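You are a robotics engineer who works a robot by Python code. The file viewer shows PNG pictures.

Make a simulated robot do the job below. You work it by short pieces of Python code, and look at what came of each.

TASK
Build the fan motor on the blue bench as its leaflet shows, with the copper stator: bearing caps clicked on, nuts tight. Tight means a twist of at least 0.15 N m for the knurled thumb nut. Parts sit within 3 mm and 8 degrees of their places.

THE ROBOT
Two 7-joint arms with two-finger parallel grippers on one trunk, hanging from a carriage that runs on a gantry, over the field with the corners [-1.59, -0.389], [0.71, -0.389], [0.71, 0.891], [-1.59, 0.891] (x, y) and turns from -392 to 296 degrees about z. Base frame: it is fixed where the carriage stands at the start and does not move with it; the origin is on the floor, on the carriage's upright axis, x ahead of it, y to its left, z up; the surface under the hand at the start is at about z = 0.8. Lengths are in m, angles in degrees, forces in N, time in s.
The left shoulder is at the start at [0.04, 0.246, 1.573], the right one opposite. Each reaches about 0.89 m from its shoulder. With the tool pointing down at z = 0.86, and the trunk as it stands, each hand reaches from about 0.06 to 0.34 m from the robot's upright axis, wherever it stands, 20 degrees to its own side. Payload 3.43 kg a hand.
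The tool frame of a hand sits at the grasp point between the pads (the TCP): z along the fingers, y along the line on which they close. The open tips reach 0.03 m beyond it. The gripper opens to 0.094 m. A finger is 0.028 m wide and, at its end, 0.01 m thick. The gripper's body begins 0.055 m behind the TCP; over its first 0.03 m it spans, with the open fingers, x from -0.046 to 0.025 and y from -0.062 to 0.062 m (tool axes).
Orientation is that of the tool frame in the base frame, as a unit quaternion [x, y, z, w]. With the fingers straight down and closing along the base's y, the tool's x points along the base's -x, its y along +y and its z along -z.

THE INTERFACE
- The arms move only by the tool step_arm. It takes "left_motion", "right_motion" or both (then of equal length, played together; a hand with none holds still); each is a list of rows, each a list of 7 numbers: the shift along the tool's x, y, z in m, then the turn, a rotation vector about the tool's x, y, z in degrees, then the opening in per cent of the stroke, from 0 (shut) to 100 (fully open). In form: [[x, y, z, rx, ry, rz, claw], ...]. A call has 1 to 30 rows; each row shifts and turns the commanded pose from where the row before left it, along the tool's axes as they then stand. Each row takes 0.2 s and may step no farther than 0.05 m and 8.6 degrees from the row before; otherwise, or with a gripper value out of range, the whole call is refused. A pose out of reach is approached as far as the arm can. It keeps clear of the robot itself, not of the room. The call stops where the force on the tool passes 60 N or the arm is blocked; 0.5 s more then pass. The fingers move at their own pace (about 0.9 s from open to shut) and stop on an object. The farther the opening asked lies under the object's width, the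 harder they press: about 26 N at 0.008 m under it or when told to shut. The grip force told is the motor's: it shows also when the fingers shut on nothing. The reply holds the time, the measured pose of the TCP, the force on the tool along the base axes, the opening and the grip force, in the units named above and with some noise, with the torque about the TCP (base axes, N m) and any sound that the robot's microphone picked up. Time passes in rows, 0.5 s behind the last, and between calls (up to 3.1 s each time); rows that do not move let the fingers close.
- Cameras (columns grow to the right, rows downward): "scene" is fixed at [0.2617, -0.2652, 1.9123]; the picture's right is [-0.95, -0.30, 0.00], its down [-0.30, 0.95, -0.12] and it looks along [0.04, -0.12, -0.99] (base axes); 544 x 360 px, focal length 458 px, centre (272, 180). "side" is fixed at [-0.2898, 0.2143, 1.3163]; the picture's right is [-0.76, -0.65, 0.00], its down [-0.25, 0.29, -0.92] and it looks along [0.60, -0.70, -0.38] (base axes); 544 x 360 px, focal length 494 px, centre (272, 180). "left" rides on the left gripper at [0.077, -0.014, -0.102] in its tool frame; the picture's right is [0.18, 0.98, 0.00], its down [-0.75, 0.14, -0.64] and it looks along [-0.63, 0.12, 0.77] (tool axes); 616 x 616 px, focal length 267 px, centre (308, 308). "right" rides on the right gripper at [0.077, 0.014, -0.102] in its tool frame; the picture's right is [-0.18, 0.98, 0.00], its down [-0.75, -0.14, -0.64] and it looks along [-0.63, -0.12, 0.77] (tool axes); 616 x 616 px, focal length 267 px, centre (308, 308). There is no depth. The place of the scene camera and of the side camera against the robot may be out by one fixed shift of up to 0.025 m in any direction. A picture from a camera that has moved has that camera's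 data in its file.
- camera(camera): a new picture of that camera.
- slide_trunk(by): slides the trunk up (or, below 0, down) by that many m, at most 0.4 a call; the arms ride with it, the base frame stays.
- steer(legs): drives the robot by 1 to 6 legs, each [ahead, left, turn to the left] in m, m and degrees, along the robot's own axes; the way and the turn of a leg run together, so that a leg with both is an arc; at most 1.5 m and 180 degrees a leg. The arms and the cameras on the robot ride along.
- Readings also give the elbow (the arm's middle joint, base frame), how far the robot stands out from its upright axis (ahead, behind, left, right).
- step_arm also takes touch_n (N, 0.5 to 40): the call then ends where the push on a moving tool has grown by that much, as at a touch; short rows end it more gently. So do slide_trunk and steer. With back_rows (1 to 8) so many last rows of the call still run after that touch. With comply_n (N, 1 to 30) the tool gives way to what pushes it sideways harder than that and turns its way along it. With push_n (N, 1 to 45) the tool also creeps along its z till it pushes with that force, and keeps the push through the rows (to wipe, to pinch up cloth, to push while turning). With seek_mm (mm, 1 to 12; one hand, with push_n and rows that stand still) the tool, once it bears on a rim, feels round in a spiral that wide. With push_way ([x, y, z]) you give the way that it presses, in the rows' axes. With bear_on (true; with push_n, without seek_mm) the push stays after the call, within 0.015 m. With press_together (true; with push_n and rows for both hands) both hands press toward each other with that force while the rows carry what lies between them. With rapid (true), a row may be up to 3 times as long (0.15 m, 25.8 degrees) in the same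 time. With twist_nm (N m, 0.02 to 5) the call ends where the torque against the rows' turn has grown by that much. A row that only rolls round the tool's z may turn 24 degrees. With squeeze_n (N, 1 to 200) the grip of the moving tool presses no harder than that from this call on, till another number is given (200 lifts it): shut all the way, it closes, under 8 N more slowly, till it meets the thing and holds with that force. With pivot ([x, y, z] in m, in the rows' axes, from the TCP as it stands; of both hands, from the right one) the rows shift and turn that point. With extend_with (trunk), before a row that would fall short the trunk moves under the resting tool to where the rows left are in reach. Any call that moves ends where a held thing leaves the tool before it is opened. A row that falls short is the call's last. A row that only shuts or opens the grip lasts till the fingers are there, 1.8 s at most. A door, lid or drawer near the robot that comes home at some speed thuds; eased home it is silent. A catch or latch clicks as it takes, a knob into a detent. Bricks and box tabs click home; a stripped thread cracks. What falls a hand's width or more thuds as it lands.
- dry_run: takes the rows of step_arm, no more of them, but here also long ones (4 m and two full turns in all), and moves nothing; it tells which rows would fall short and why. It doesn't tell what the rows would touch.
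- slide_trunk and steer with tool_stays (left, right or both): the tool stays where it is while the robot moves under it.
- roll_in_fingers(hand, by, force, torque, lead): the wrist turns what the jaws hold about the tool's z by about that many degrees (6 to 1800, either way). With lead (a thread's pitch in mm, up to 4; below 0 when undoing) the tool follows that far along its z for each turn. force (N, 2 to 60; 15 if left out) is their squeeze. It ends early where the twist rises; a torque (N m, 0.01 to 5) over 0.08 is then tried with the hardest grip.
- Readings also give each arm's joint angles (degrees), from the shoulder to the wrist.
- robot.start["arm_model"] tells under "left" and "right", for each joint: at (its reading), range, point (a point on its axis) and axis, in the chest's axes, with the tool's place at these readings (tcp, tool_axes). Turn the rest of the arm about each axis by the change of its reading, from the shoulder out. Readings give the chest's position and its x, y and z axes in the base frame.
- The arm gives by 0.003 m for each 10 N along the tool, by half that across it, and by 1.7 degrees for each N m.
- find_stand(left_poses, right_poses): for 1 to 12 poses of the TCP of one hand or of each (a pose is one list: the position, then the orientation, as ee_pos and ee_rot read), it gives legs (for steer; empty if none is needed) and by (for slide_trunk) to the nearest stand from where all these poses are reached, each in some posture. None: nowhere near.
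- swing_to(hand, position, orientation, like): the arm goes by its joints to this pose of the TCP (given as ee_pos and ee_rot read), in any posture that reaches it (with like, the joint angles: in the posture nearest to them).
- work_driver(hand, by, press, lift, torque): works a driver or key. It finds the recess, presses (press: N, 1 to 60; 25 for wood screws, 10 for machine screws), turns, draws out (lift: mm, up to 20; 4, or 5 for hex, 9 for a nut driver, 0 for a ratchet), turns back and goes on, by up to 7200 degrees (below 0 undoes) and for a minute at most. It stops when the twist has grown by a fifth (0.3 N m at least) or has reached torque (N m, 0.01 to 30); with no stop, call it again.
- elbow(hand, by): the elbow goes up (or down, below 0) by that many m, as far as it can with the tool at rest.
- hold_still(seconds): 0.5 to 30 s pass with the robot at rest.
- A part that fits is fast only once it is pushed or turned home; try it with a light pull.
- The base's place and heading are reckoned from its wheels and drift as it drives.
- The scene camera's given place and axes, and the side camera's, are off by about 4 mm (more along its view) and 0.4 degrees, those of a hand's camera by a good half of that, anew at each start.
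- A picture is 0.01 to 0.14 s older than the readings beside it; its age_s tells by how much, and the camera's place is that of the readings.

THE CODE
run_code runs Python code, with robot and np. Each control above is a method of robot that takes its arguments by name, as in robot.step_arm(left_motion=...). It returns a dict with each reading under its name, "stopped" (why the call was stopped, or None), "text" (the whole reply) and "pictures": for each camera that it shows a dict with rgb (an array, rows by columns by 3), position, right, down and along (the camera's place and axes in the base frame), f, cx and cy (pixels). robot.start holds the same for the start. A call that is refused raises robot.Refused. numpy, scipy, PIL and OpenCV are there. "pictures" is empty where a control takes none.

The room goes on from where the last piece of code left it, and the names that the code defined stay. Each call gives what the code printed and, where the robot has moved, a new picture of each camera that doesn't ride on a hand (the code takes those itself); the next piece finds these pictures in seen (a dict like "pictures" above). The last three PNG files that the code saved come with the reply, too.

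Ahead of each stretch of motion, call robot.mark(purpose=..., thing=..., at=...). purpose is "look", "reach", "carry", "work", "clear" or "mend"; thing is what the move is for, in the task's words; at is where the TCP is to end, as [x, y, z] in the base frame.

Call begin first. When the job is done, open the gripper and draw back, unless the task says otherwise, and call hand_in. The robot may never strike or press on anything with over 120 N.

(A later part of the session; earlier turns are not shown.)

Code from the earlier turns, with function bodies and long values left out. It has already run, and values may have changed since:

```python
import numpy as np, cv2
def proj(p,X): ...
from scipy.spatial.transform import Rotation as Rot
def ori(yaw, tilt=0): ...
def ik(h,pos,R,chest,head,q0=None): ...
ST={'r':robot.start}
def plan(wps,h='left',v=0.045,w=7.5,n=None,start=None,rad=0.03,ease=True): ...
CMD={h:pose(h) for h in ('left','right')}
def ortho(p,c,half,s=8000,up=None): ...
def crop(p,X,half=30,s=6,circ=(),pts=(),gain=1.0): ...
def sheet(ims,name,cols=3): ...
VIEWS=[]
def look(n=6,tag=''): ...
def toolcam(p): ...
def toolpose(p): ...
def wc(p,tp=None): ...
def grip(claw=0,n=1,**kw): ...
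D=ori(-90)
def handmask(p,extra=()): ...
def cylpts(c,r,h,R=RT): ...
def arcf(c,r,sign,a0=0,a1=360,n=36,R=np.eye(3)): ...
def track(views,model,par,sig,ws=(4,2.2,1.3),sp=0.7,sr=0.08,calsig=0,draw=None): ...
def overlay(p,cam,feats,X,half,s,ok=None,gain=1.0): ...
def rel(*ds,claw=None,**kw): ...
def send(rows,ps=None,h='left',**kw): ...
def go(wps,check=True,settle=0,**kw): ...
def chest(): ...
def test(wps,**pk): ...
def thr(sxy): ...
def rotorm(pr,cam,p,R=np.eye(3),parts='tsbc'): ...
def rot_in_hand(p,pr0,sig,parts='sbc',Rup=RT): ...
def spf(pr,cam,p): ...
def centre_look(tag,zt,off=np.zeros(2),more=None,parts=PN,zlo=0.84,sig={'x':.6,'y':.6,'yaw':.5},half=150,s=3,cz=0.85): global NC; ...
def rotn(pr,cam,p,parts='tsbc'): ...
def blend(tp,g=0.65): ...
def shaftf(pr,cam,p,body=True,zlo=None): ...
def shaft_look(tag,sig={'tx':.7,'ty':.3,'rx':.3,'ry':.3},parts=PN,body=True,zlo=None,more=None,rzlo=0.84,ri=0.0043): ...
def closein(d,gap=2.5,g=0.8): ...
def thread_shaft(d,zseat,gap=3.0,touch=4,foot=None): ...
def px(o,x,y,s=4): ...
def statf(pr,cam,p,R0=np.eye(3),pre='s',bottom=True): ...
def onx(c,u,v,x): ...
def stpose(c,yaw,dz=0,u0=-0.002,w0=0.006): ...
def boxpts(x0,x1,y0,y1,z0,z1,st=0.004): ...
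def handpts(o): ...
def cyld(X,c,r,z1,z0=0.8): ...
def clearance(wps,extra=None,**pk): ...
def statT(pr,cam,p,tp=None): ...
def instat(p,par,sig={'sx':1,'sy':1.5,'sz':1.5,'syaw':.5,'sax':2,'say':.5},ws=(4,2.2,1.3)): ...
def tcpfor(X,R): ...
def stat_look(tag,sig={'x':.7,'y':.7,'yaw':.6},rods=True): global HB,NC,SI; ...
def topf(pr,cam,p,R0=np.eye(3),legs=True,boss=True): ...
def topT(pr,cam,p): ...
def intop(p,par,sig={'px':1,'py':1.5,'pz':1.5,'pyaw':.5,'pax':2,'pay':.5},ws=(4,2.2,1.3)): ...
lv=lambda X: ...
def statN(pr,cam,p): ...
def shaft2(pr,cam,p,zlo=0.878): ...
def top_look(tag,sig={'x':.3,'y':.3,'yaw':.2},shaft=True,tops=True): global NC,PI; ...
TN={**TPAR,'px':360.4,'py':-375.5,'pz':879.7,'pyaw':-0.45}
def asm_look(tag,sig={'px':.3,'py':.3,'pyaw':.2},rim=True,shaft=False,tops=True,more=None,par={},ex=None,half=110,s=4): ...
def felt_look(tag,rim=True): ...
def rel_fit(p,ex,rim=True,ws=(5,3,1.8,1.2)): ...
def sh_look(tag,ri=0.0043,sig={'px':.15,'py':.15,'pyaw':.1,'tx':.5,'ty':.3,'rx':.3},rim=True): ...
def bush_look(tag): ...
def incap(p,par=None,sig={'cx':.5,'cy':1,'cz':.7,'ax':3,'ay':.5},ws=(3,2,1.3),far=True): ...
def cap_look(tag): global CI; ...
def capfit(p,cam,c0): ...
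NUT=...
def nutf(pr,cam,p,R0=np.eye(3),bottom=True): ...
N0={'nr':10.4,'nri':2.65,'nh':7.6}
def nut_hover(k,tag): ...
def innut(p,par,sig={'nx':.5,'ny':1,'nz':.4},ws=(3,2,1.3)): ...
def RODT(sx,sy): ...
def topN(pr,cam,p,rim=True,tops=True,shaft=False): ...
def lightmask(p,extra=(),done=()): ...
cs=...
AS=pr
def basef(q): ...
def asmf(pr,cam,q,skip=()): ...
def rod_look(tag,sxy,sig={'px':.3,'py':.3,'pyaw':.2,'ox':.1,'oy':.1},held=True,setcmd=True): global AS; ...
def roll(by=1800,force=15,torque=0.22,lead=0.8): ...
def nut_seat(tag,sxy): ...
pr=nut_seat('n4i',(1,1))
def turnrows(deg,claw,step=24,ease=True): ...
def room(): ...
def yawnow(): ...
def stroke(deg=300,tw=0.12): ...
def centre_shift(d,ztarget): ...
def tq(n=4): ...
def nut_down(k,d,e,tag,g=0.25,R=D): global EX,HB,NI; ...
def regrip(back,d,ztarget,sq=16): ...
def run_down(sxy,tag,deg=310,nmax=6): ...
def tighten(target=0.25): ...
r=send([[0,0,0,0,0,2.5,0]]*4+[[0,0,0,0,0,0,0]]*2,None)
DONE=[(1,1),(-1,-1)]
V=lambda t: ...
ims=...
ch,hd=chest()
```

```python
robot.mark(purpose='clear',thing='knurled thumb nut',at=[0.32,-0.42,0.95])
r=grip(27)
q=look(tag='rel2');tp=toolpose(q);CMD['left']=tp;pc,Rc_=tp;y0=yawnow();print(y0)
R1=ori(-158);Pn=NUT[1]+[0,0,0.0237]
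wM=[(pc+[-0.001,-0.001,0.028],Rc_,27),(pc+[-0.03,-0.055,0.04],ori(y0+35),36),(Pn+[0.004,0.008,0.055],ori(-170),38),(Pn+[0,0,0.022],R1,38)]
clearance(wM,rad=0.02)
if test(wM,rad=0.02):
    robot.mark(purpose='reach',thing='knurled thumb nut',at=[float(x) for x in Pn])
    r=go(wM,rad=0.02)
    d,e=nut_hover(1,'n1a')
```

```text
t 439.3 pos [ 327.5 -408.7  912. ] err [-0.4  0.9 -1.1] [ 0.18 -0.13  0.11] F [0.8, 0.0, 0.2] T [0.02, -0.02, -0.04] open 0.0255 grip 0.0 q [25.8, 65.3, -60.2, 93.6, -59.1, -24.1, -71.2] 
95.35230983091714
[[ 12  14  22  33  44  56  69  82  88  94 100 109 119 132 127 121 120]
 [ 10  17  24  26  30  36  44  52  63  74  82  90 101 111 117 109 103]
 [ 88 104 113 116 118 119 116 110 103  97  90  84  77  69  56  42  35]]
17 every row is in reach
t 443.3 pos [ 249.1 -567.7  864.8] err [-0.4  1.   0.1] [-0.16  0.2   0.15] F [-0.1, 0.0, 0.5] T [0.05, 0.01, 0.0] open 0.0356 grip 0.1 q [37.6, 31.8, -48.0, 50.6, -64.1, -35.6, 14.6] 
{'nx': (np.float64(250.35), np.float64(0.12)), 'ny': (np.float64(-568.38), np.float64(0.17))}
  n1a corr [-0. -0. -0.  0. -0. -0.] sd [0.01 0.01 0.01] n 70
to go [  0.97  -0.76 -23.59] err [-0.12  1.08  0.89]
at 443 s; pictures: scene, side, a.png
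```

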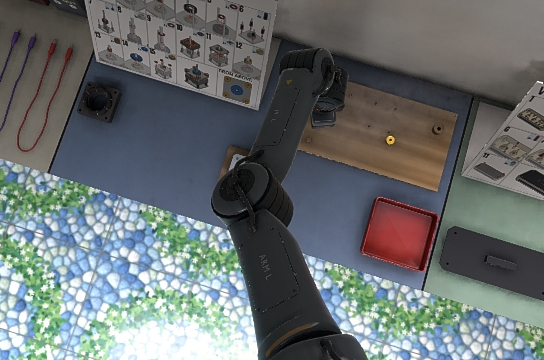

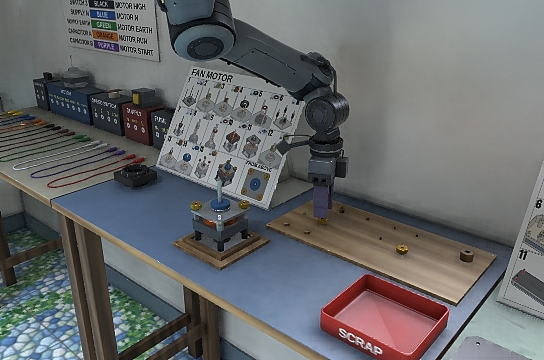

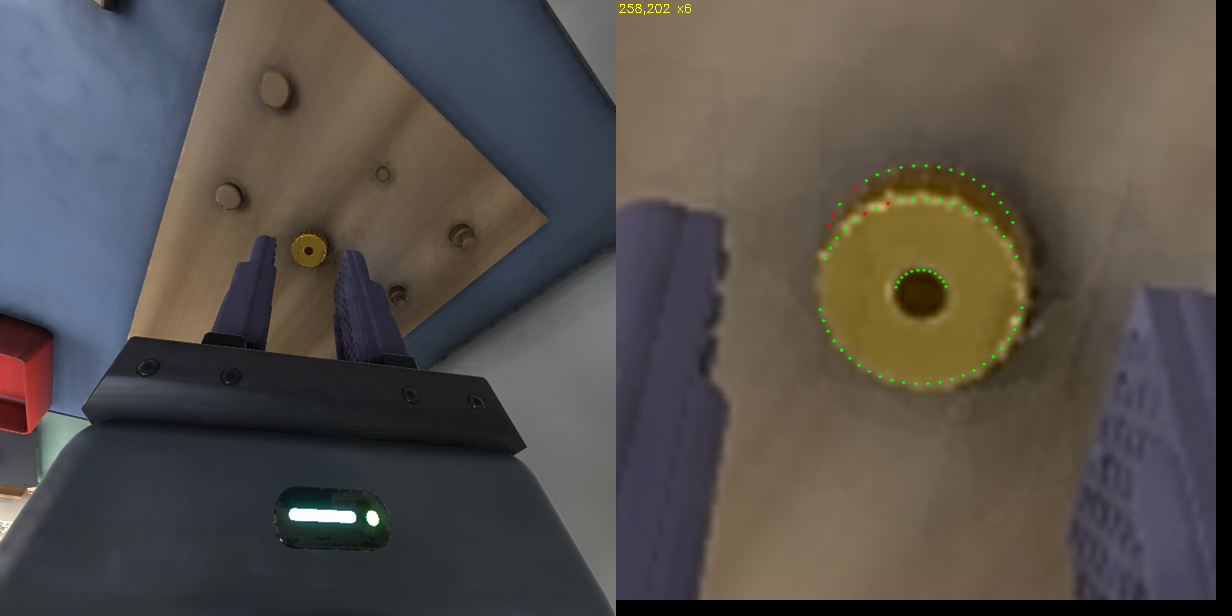

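```python
tags=('n1a','b2','b1','s1b','v1','s3bh','n4m')
vs=[(V(t),np.zeros((616,616),np.uint8),V(t).get('tp') or toolpose(V(t))) for t in tags]
pr,cs=track(vs,nutf,{**N0,'nx':250,'ny':-568.3,'nz':820,'nax':0,'nay':0},{'nx':2,'ny':2,'nz':2,'nax':10,'nay':10,'nr':.2},ws=(4,3,2,1.5),sp=0.6,sr=0.06)
N1=pr
ims=[overlay(v[0],c[0],nutf(pr,c[0],v[0]),NUT[1]-[0,0,0.004],28,8,e[2],gain=1.5) for v,c,e in zip(vs,cs,track.E)]
for q in VIEWS:
    if q['tag'] in ('s4a','s4b','s4c','k1','k2','cb1','st2','st1'):
        c=wc(q);uv=proj(c,NUT[1]);print(q['tag'],np.round(uv),c['along']@(NUT[1]-c['position'])>0)
ims.append(crop(wc(V('st2')),NUT[1]-[0,0,0.004],28,8,gain=1.5))
sheet(ims,'a.png',4)
```

```text
Traceback (most recent call last):
  File "code181", line 3, in <module>
    pr,cs=track(vs,nutf,{**N0,'nx':250,'ny':-568.3,'nz':820,'nax':0,'nay':0},{'nx':2,'ny':2,'nz':2,'nax':10,'nay':10,'nr':.2},ws=(4,3,2,1.5),sp=0.6,sr=0.06)
          ~~~~~^^^^^^^^^^^^^^^^^^^^^^^^^^^^^^^^^^^^^^^^^^^^^^^^^^^^^^^^^^^^^^^^^^^^^^^^^^^^^^^^^^^^^^^^^^^^^^^^^^^^^^^^^^^^^^^^^^^^^^^^^^^^^^^^^^^^^^^^^^^^^
  File "code22", line 58, in track
    s_=least_squares(f,x,diff_step=None,x_scale=1.0,max_nfev=30);x=s_.x
  File "code22", line 54, in f
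    r=np.sum((proj(c[0],X)-e)*nr,1)[ok]/0.5
              ~~~~~~~~~~~~^~
ValueError: operands could not be broadcast together with shapes (36,2) (76,2)
at 443 s; pictures: none, as the robot has not moved
```

```python
def nutf2(pr,cam,p):
    R=Rot.from_rotvec(np.radians([pr['nax'],pr['nay'],0])).as_matrix();c=np.array([pr['nx'],pr['ny'],pr['nz']])/1e3
    C=R.T@(cam['position']-c);a=np.degrees(np.arctan2(C[1],C[0]))
    return [arcf(c,pr['nr']/1e3,0,a+95,a+265,24,R),arcf(c-R[:,2]*0.0003,pr['nri']/1e3,1,a-80,a+80,12,R),arcf(c,pr['nr']/1e3,0,a-70,a+70,20,R),arcf(c-R[:,2]*pr['nh']/1e3,pr['nr']/1e3,0,a-70,a+70,20,R)]
pr,cs=track(vs,nutf2,{**N0,'nx':250,'ny':-568.3,'nz':820,'nax':0,'nay':0},{'nx':2,'ny':2,'nz':2,'nax':10,'nay':10,'nr':.2},ws=(4,3,2,1.5),sp=0.6,sr=0.06)
N1=pr
ims=[overlay(v[0],c[0],nutf2(pr,c[0],v[0]),NUT[1]-[0,0,0.004],28,8,e[2],gain=1.5) for v,c,e in zip(vs,cs,track.E)]
ims.append(crop(wc(V('st2')),NUT[1]-[0,0,0.004],28,8,gain=1.5))
sheet(ims,'a.png',4)
sheet([crop(wc(V(t)),NUT[1]-[0,0,0.004],28,14,gain=1.8) for t in ('n1a','b2','st2','s1b')],'b.png',2)
```

```text
{'nx': (np.float64(250.05), np.float64(0.28)), 'ny': (np.float64(-568.46), np.float64(0.34)), 'nz': (np.float64(820.01), np.float64(0.37)), 'nax': (np.float64(-9.15), np.float64(0.59)), 'nay': (np.float64(-0.93), np.float64(0.52)), 'nr': (np.float64(10.57), np.float64(0.05))}
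  n1a corr [-0.58 -0.3   0.31 -0.    0.   -0.  ] sd [0.34 0.33 0.51] n 75
  b2 corr [-0.72  0.36  0.2   0.    0.01 -0.02] sd [0.41 0.43 0.4 ] n 74
  b1 corr [ 0.31 -0.39  0.11 -0.   -0.    0.01] sd [0.4  0.42 0.43] n 76
  s1b corr [-0.23  0.2  -0.47  0.01  0.01 -0.  ] sd [0.48 0.43 0.42] n 72
  v1 corr [-0.05 -0.28  0.12 -0.   -0.   -0.01] sd [0.48 0.41 0.44] n 76
  s3bh corr [ 1.26  0.22  0.08 -0.   -0.02  0.03] sd [0.33 0.4  0.51] n 74
  n4m corr [ 0.    0.2  -0.35  0.02 -0.01 -0.  ] sd [0.48 0.47 0.44] n 76
at 443 s; pictures: a.png, b.png
```

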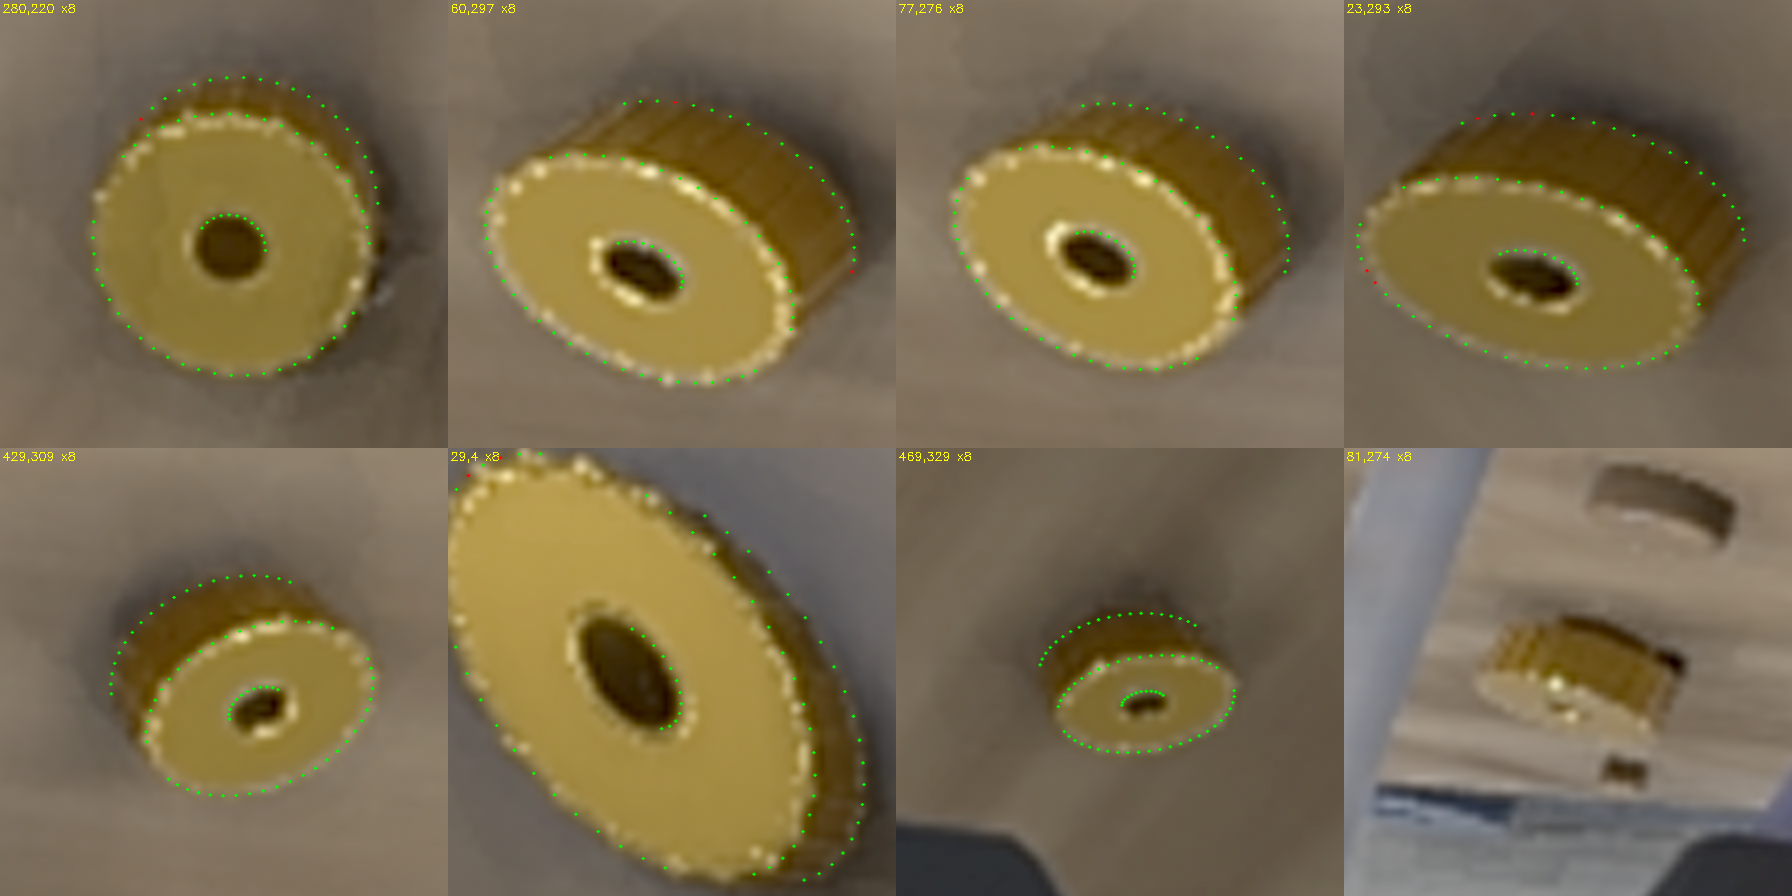

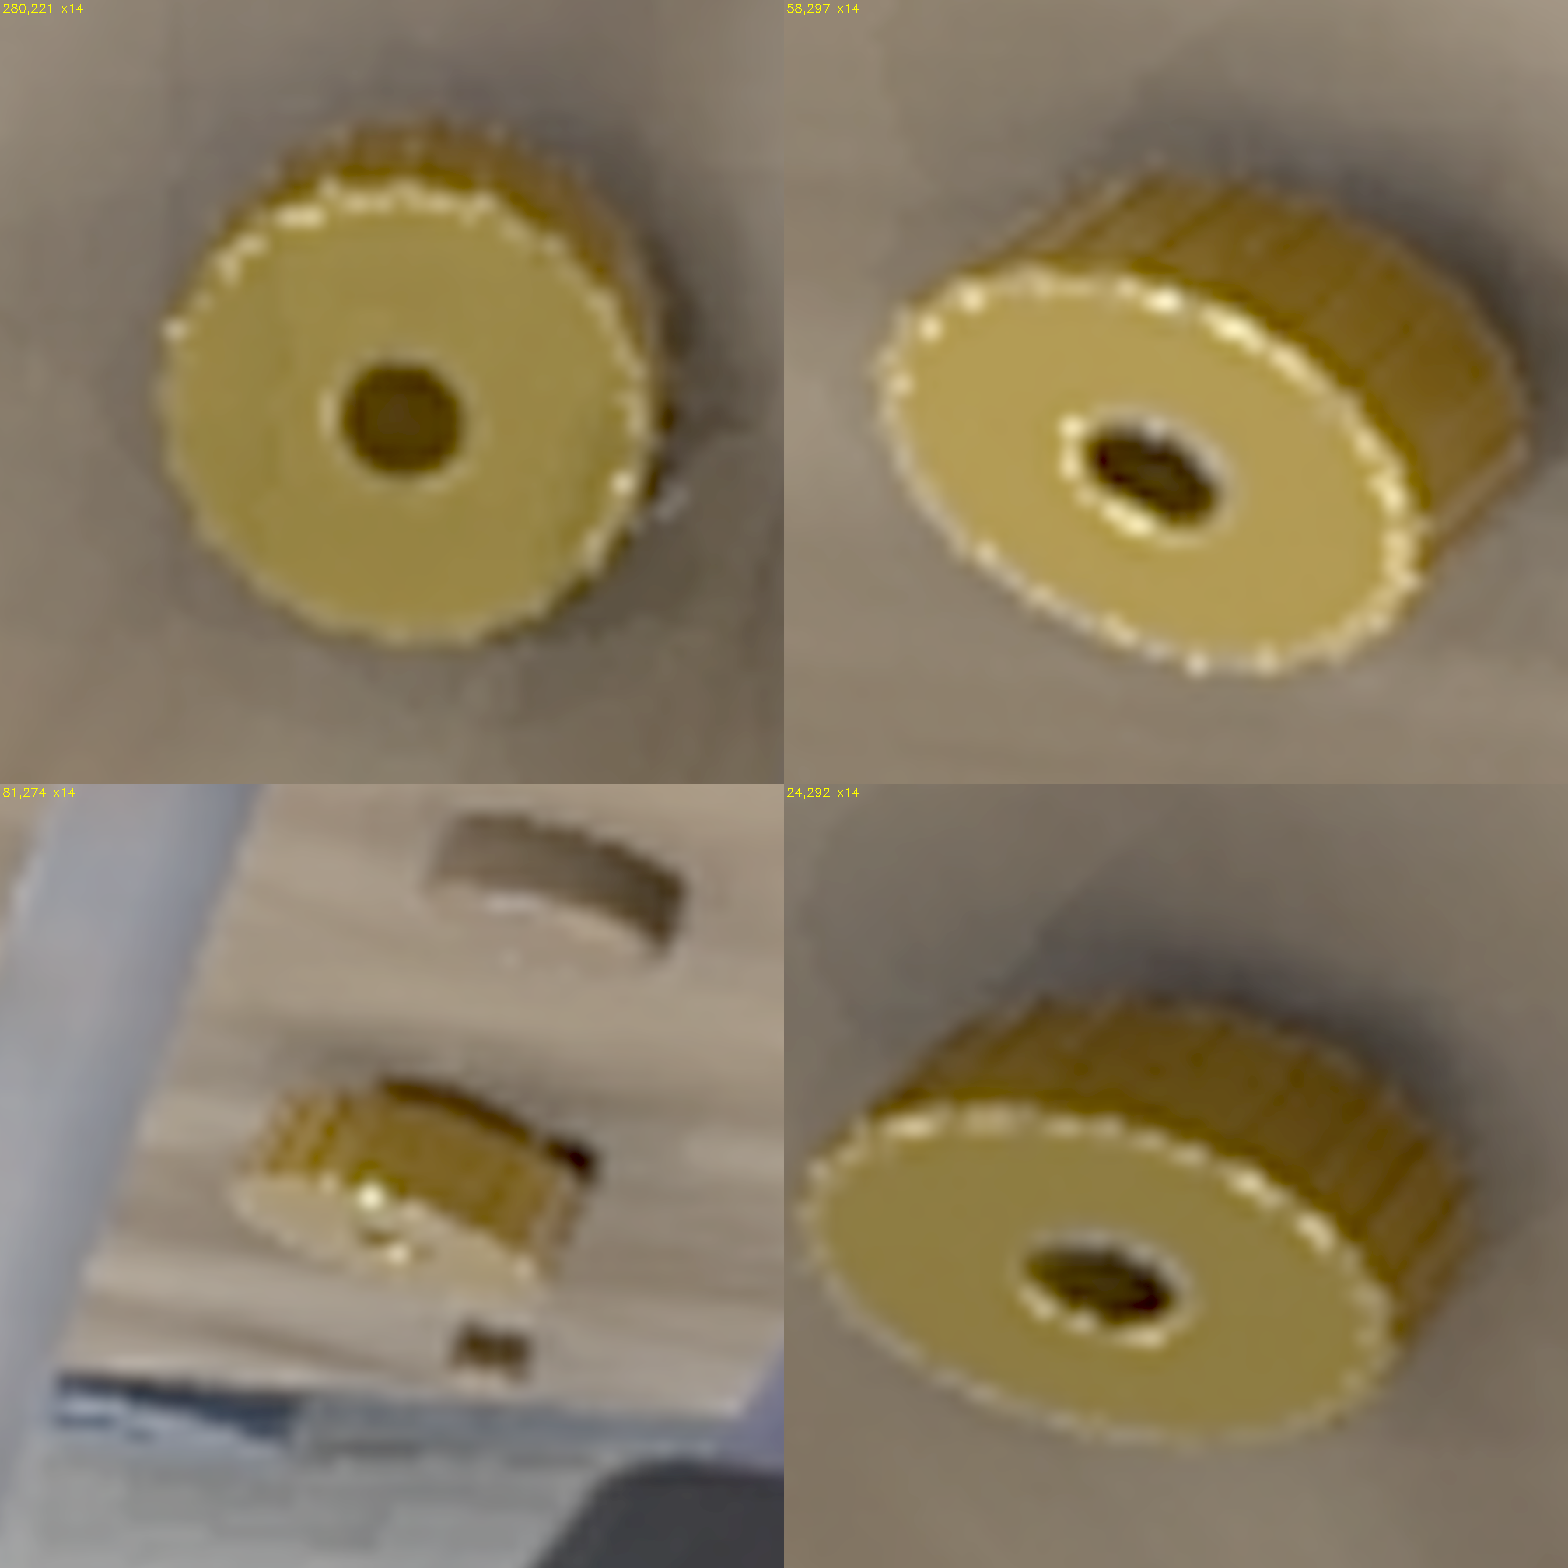

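```python
RN1=Rot.from_rotvec(np.radians([N1['nax'],N1['nay'],0])).as_matrix();R1=RN1@D;C1=np.array([N1['nx'],N1['ny'],N1['nz']])/1e3
Pn=C1+RN1[:,2]*0.0237
r=go([(Pn+RN1[:,2]*0.016,R1,38)])
def nut_hover1(tag):
    p=look(tag=tag);tp=toolpose(p)
    pr,cs=track([(p,handmask(p),tp)],nutf2,N1,{'nx':2,'ny':2},ws=(5,3,1.5),sp=0.01,sr=0.001)
    d=np.array([pr['nx'],pr['ny'],pr['nz']])+RN1[:,2]*23.5-tp[0]*1e3;e=(tp[0]-CMD['left'][0])*1e3;print('to go',np.round(d,2),'err',np.round(e,2))
    CMD['left']=(tp[0],CMD['left'][1])
    sheet([p['rgb'],overlay(p,cs[0][0],nutf2(pr,cs[0][0],p),C1,50,6,track.E[0][2],gain=1.3)],'a.png',2);return d,e
d,e=nut_hover1('n1b')
```

```text
t 446.1 pos [ 248.8 -563.4  859.5] err [-0.6 -1.3  0.3] [-0.26  0.16  0.47] F [-0.1, 0.2, -1.0] T [0.02, -0.02, 0.01] open 0.0356 grip 0.1 q [20.7, 31.0, -27.1, 64.3, -52.0, -47.8, 67.6] 
{'nx': (np.float64(250.07), np.float64(0.13)), 'ny': (np.float64(-569.48), np.float64(0.12))}
  n1b corr [-0.  0.  0. -0.  0. -0.] sd [0.01 0.01 0.01] n 75
to go [ -0.03  -2.22 -16.69] err [ 0.33 -1.39  0.7 ]
at 446 s; pictures: scene, side, a.png
```

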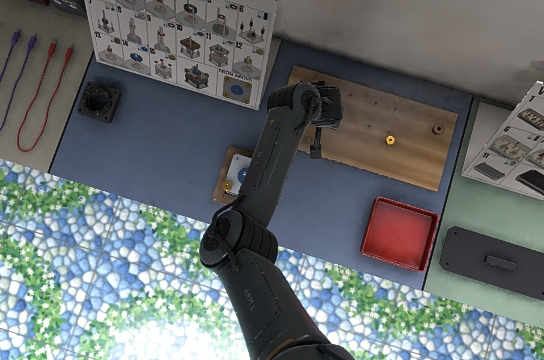

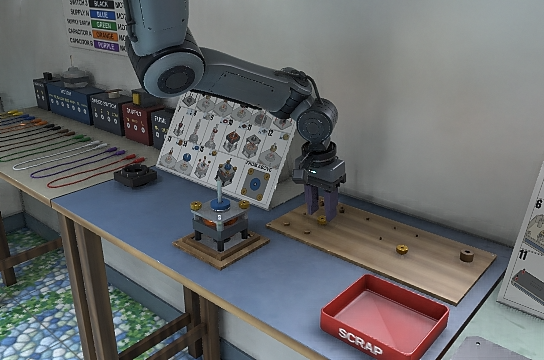

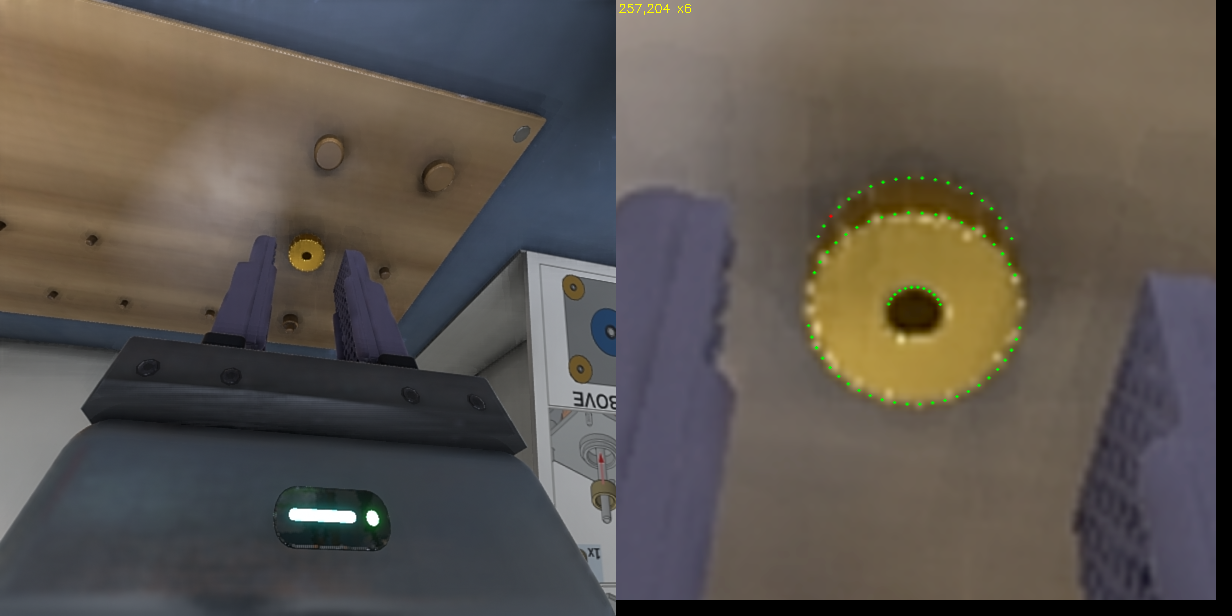

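```python
v=(d+0.25*e)/1e3
r=go([(CMD['left'][0]+v,R1,33)],n=4)
d,e=nut_hover1('n1c');L=RN1.T@d;print(L)
if abs(L[1])>1.0 or abs(L[0])>3 or abs(L[2])>2.5:
    print('correcting');r=rel(tuple(d*0.8));d,e=nut_hover1('n1c2');L=RN1.T@d
r=grip(0,squeeze_n=200)
p=look(tag='n1d');NI=innut(p,{**N0,'nx':0,'ny':L[1],'nz':L[2]-23.5,'nax':0},{'nx':.2,'ny':.6,'nz':.4,'nax':5})
HB=D.T@np.array([0,NI['ny'],NI['nz']-11])/1e3;EX=[cylpts(D.T@np.array([0,NI['ny'],NI['nz']])/1e3,0.0112,0.009)]
ref=innut.im
NI3=innut(V('n3d'),{**N0,'nx':0,'ny':0,'nz':-23.7,'nax':0},{'nx':.2,'ny':.6,'nz':.4,'nax':5});NI4=innut(V('n4d'),{**N0,'nx':0,'ny':0,'nz':-22.6,'nax':0},{'nx':.2,'ny':.6,'nz':.4,'nax':5})
sheet([ref,innut.im],'a.png',2);print('HB',HB*1e3)
```

```text
t 447.4 pos [ 249.2 -566.2  844.1] err [-0.6 -0.1  0.7] [-0.26  0.12 -0.09] F [0.5, 0.8, 0.6] T [-0.01, 0.0, -0.05] open 0.0305 grip 0.0 q [21.8, 29.9, -28.9, 60.3, -48.6, -46.0, 64.3] 
{'nx': (np.float64(250.17), np.float64(0.11)), 'ny': (np.float64(-569.32), np.float64(0.12))}
  n1c corr [-0.  0.  0. -0. -0.  0.] sd [0.01 0.01 0.01] n 76
to go [ 0.68  1.07 -0.66] err [-0.66 -0.55  0.49]
[ 0.67194485  1.15959796 -0.497747  ]
correcting
t 448.0 pos [ 250.2 -564.7  842.3] err [ 0.5  1.1 -1. ] [-0.26  0.12 -0.09] F [-0.3, -0.1, -0.5] T [-0.01, -0.01, 0.01] open 0.0305 grip 0.0 q [21.6, 30.0, -28.9, 60.3, -48.5, -45.9, 64.2] 
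{'nx': (np.float64(250.11), np.float64(0.12)), 'ny': (np.float64(-568.31), np.float64(0.12))}
  n1c2 corr [-0. -0.  0. -0. -0.  0.] sd [0.01 0.01 0.01] n 76
to go [-0.04  0.29  1.44] err [ 0.12  0.92 -1.57]
t 448.7 pos [ 250.2 -564.7  842.2] err [0.4 0.2 0.4] [-0.26  0.12 -0.09] F [0.0, 0.2, 0.2] T [-0.01, 0.01, 0.0] open 0.0192 grip 26.3 q [21.6, 30.0, -28.9, 60.3, -48.5, -45.9, 64.2] 
{'nx': (np.float64(-0.04), np.float64(0.12)), 'ny': (np.float64(0.15), np.float64(0.23)), 'nz': (np.float64(-22.09), np.float64(0.36)), 'nax': (np.float64(0.25), np.float64(1.25))}
  n1d corr [-0.  0. -0. -0. -0.  0.] sd [0. 0. 0.] n 64
{'nx': (np.float64(-0.01), np.float64(0.14)), 'ny': (np.float64(-0.27), np.float64(0.23)), 'nz': (np.float64(-23.74), np.float64(0.36)), 'nax': (np.float64(2.78), np.float64(1.25))}
  n3d corr [ 0.  0. -0. -0.  0.  0.] sd [0. 0. 0.] n 64
{'nx': (np.float64(0.01), np.float64(0.12)), 'ny': (np.float64(-0.18), np.float64(0.23)), 'nz': (np.float64(-22.72), np.float64(0.36)), 'nax': (np.float64(-0.19), np.float64(1.31))}
  n4d corr [ 0. -0. -0.  0.  0.  0.] sd [0. 0. 0.] n 68
HB [1.51391813e-01 3.36157353e-17 3.30909808e+01]
at 449 s; pictures: scene, side, a.png
```

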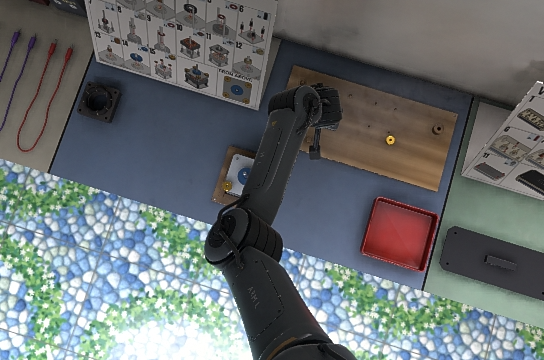

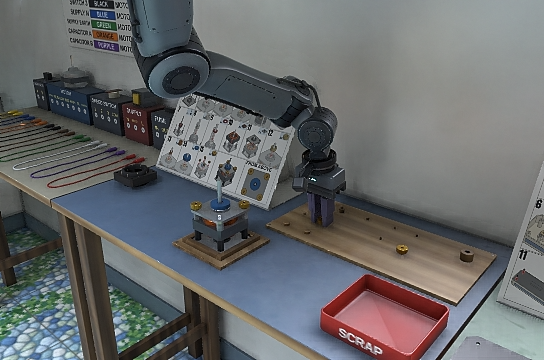

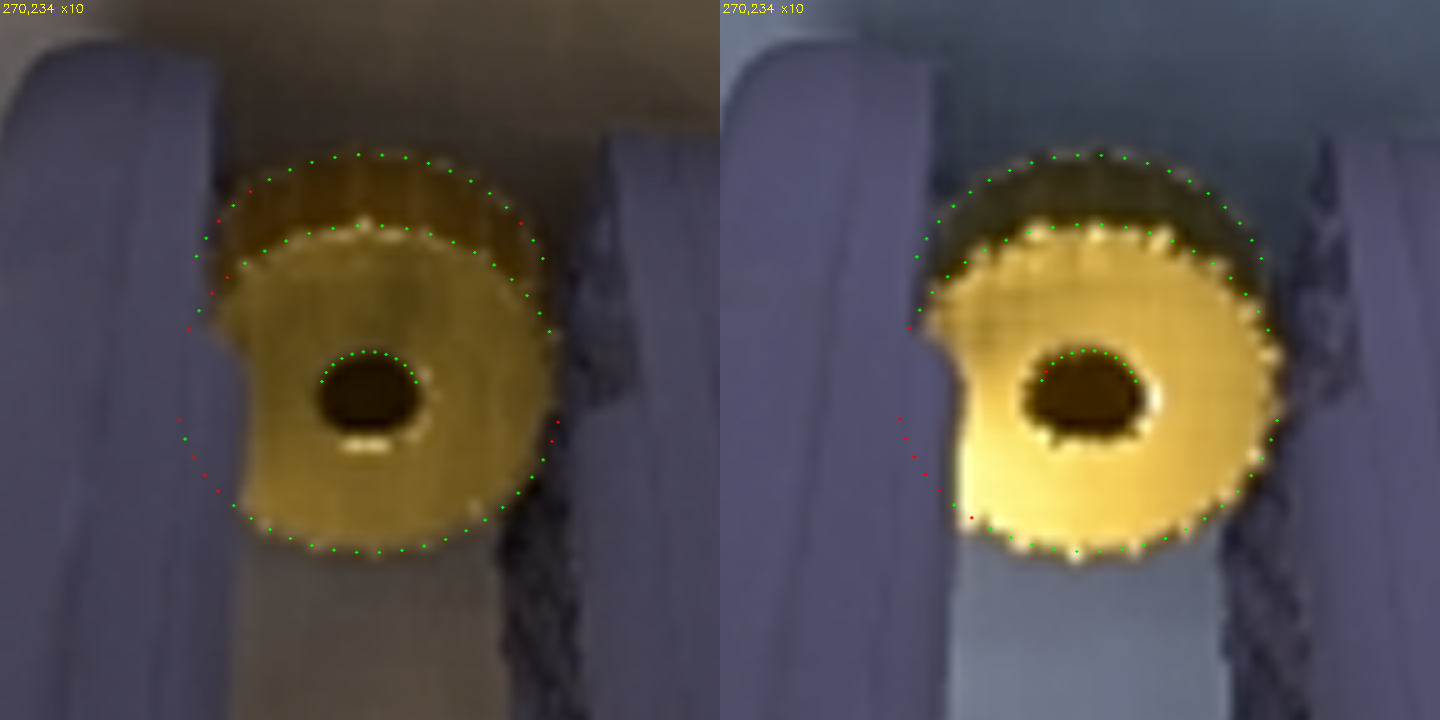

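```python
AS.update(px=359.6,py=-376.8,pyaw=-0.7,ox=0.2,oy=0.2);TN.update(px=359.6,py=-376.8,pyaw=-0.7)
RS=ori(-45);T_=RODT(1,-1);pc=CMD['left'][0]
wN=[(pc+RN1[:,2]*0.04,R1,0),(np.array([0.35,-0.465,0.945]),ori(-58),0),(tcpfor(T_+[0.002,-0.003,0.022],RS),RS,0),(tcpfor(T_+[0,0,0.014],RS),RS,0)]
clearance([(w[0],w[1],21) for w in wN],extra=cylpts(HB,0.006,0.003),rad=0.025)
rows,ps=plan(wN,rad=0.025);t=robot.dry_run(left_motion=rows+[[0,0,0,0,0,310/15,0]]*15)['text'];print(len(rows),t[:300])
if 'every row' in t:
    robot.mark(purpose='carry',thing='knurled thumb nut',at=[float(x) for x in tcpfor(T_,RS)])
    r=go(wN,rad=0.025);print(room())
    p=look(tag='n1e0');pr,cs=track([(p,lightmask(p,EX,DONE),toolpose(p))],lambda a,b,c:asmf(a,b,c,DONE),AS,{'px':1.5,'py':1.5,'pyaw':1},ws=(7,4,2.2),sp=0.8,sr=0.06);AS=pr
    d=rod_look('n1e',(1,-1),sig={'px':.6,'py':.6,'pyaw':.4,'ox':.3,'oy':.3})
```

```text
[[119 113 102  95  79  71  53  37  32  29]
 [ 82  88  96  85  68  54  45  27  19  11]
 [ 11  32  54  66  78  90 101 108 109 101]]
10 every row is in reach
t 451.2 pos [ 393.4 -411.5  936.5] err [ 1.1 -1.2 -0.2] [-0.26 -0.02  0.08] F [0.0, 0.3, 0.3] T [0.01, 0.0, 0.0] open 0.0192 grip 25.9 q [2.4, 59.5, -18.6, 87.3, -72.4, -29.6, 132.2] 
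[310.0, -50.0]
{'px': (np.float64(359.97), np.float64(0.19)), 'py': (np.float64(-376.52), np.float64(0.18)), 'pyaw': (np.float64(-0.92), np.float64(0.14))}
  n1e0 corr [-1.15  0.6   0.07  0.02  0.01 -0.  ] sd [0.21 0.22 0.19] n 167
{'px': (np.float64(359.97), np.float64(0.19)), 'py': (np.float64(-376.5), np.float64(0.18)), 'pyaw': (np.float64(-0.85), np.float64(0.13)), 'ox': (np.float64(0.25), np.float64(0.14)), 'oy': (np.float64(0.29), np.float64(0.24))}
  n1e corr [-1.14  0.61  0.05  0.02  0.02 -0.  ] sd [0.21 0.21 0.19] n 170
TCP [ 392.14 -410.69  936.57] vs cmd [-0.16 -0.38 -0.12] axis tilt [-0.04 -0.19]
to go [  0.71   0.99 -13.88]
at 451 s; pictures: scene, side, a.png
```

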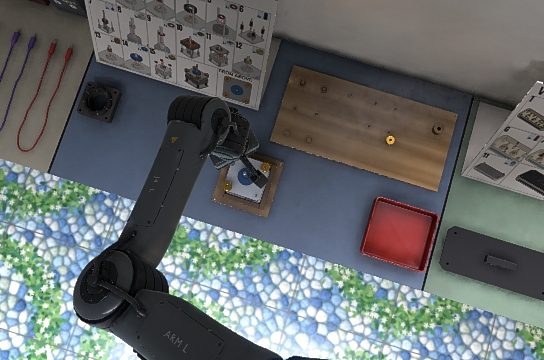

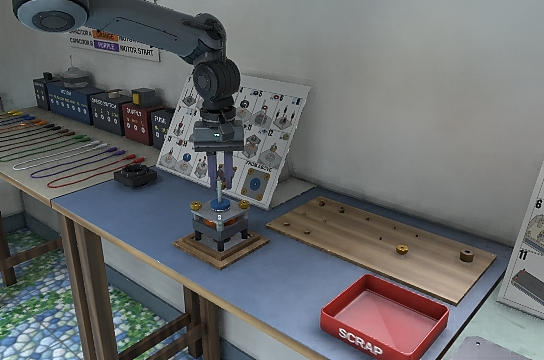

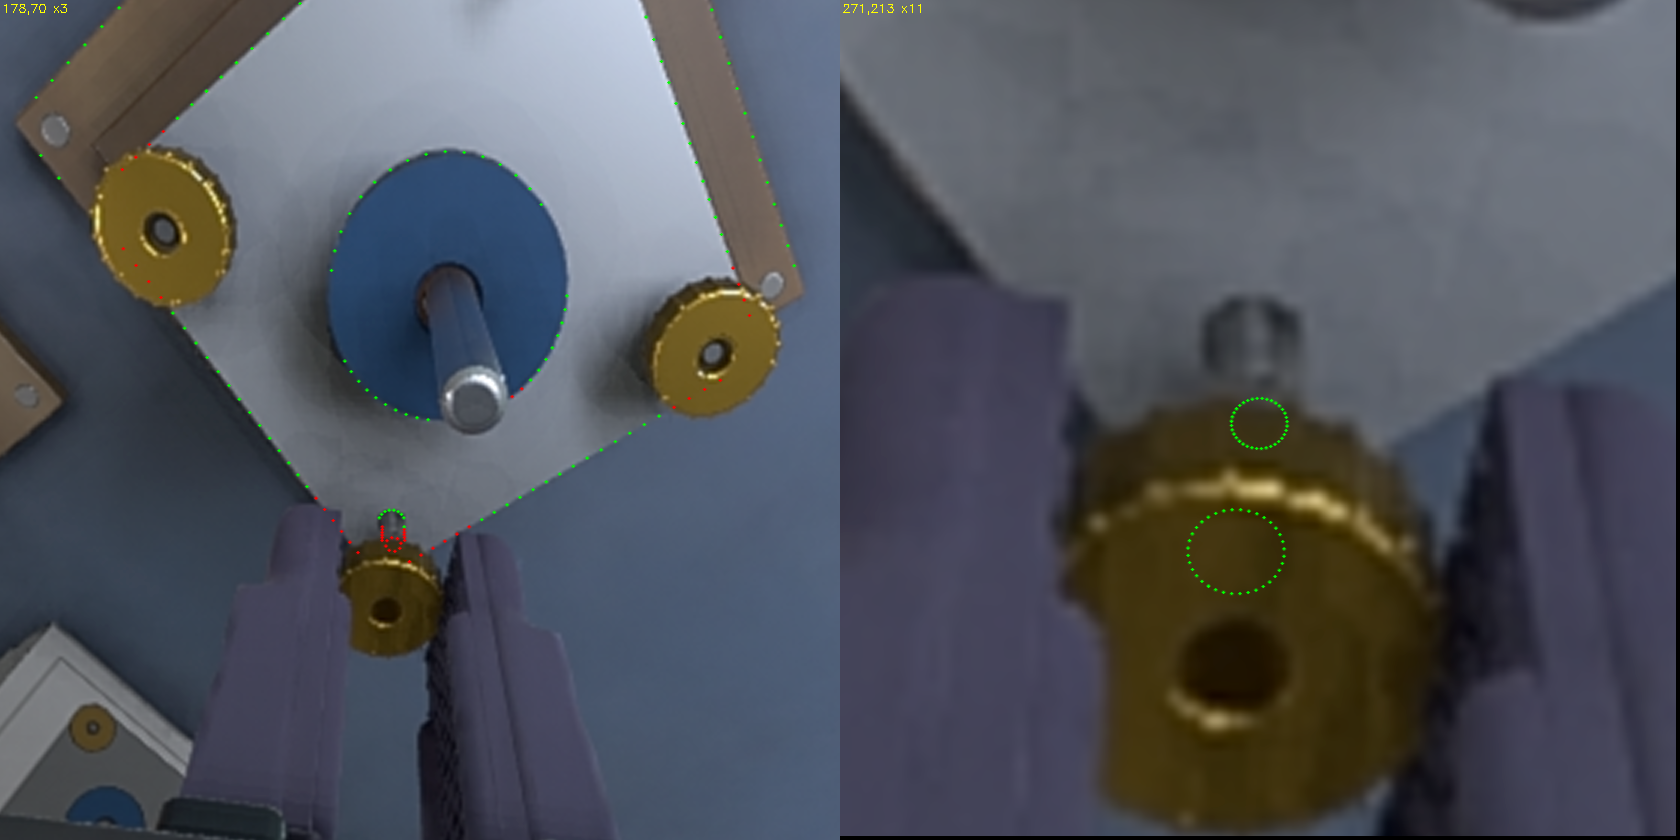

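```python
CMD['left']=(CMD['left'][0],VIEWS[-1]['tp'][1])
r=go([(CMD['left'][0]+np.array([0.5,0.7,-10.8])/1e3,ori(-32),0)],n=3);print(room())
d=rod_look('n1f',(1,-1),sig={'px':.3,'py':.3,'pyaw':.2})
```

```text
t 452.0 pos [ 391.4 -409.5  925.6] err [-1.2  0.5 -0.2] [-0.08  0.14 -0.16] F [0.6, -0.8, 0.1] T [-0.02, -0.03, 0.02] open 0.0192 grip 25.8 q [1.3, 57.6, -16.9, 85.7, -72.0, -31.2, 142.7] 
[330.0, -40.0]
{'px': (np.float64(359.85), np.float64(0.15)), 'py': (np.float64(-376.44), np.float64(0.19)), 'pyaw': (np.float64(-0.76), np.float64(0.11))}
  n1f corr [-0.03  0.77  0.31  0.02  0.01 -0.01] sd [0.17 0.21 0.19] n 150
TCP [ 391.7  -408.62  926.33] vs cmd [-0.94  1.37  0.56] axis tilt [-0.08 -0.06]
to go [ 1.14 -1.01 -3.64]
at 452 s; pictures: scene, side, a.png
```

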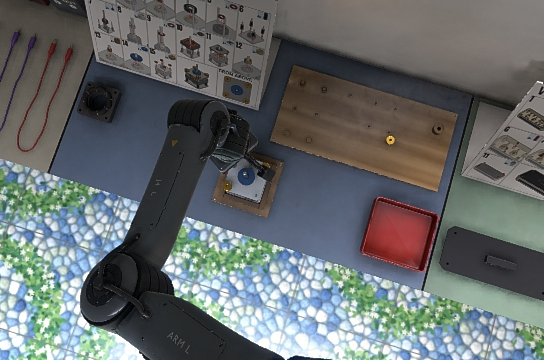

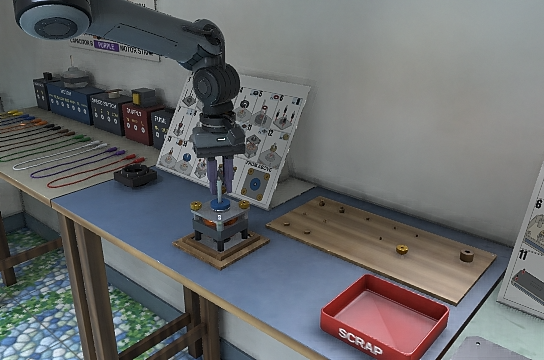

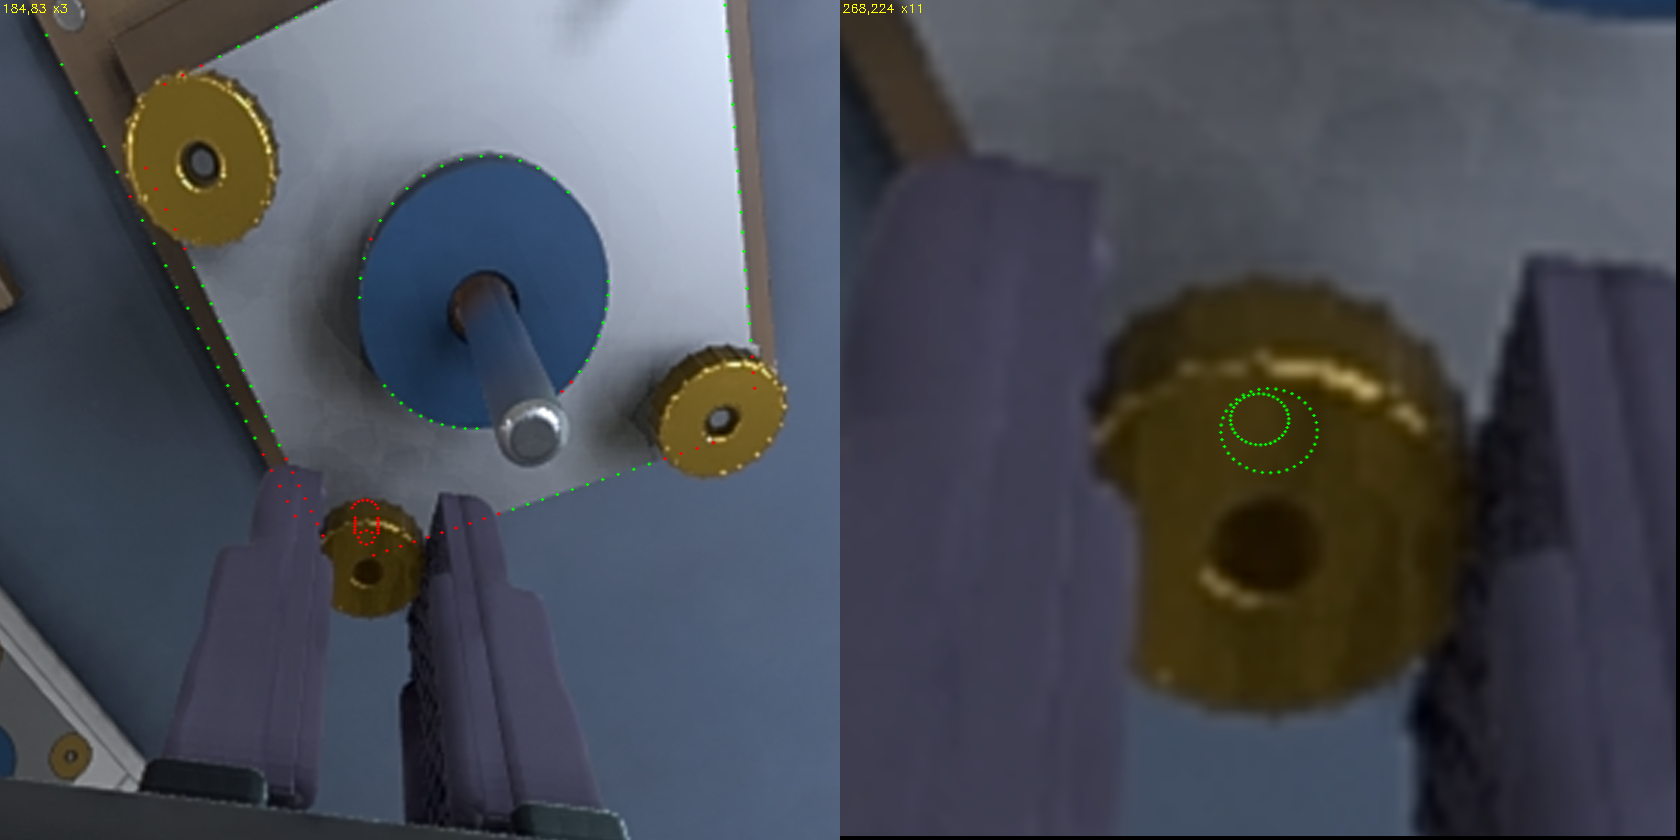

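```python
r=rel((0.8,-0.6,-0.8),(0,0,-1.3),(0,0,-1.3),(0,0,-1.2),(0,0,-1.3),(0,0,-1.5),(0,0,-1.5),(0,0,-1.5),(0,0,-1.5),(0,0,-1.2),touch_n=3)
d=rod_look('n1g',(1,-1),sig={'px':.3,'py':.3,'pyaw':.2})
```

```text
t 454.2 pos [ 393.2 -410.5  917.9] err [0. 0. 0.] [-0.03 -0.11 -0.16] F [0.4, 1.4, 1.7] T [0.06, -0.03, 0.03] open 0.0186 grip 25.6 q [1.7, 56.8, -17.6, 84.2, -70.8, -31.5, 141.1] STOP
   > stopped in row 9 (left hand): the force on the tool changed by as much as was asked; the commanded pose now lies on the row's line, as far along as the tool got
{'px': (np.float64(359.9), np.float64(0.16)), 'py': (np.float64(-376.52), np.float64(0.2)), 'pyaw': (np.float64(-0.71), np.float64(0.11))}
  n1g corr [-0.53  0.79 -0.06  0.01  0.    0.  ] sd [0.17 0.21 0.17] n 138
TCP [ 392.34 -409.2   917.98] vs cmd [-0.86  1.3   0.08] axis tilt [ 0.04 -0.02]
to go [ 0.5  -0.51  4.71]
at 454 s; pictures: scene, side, a.png
```

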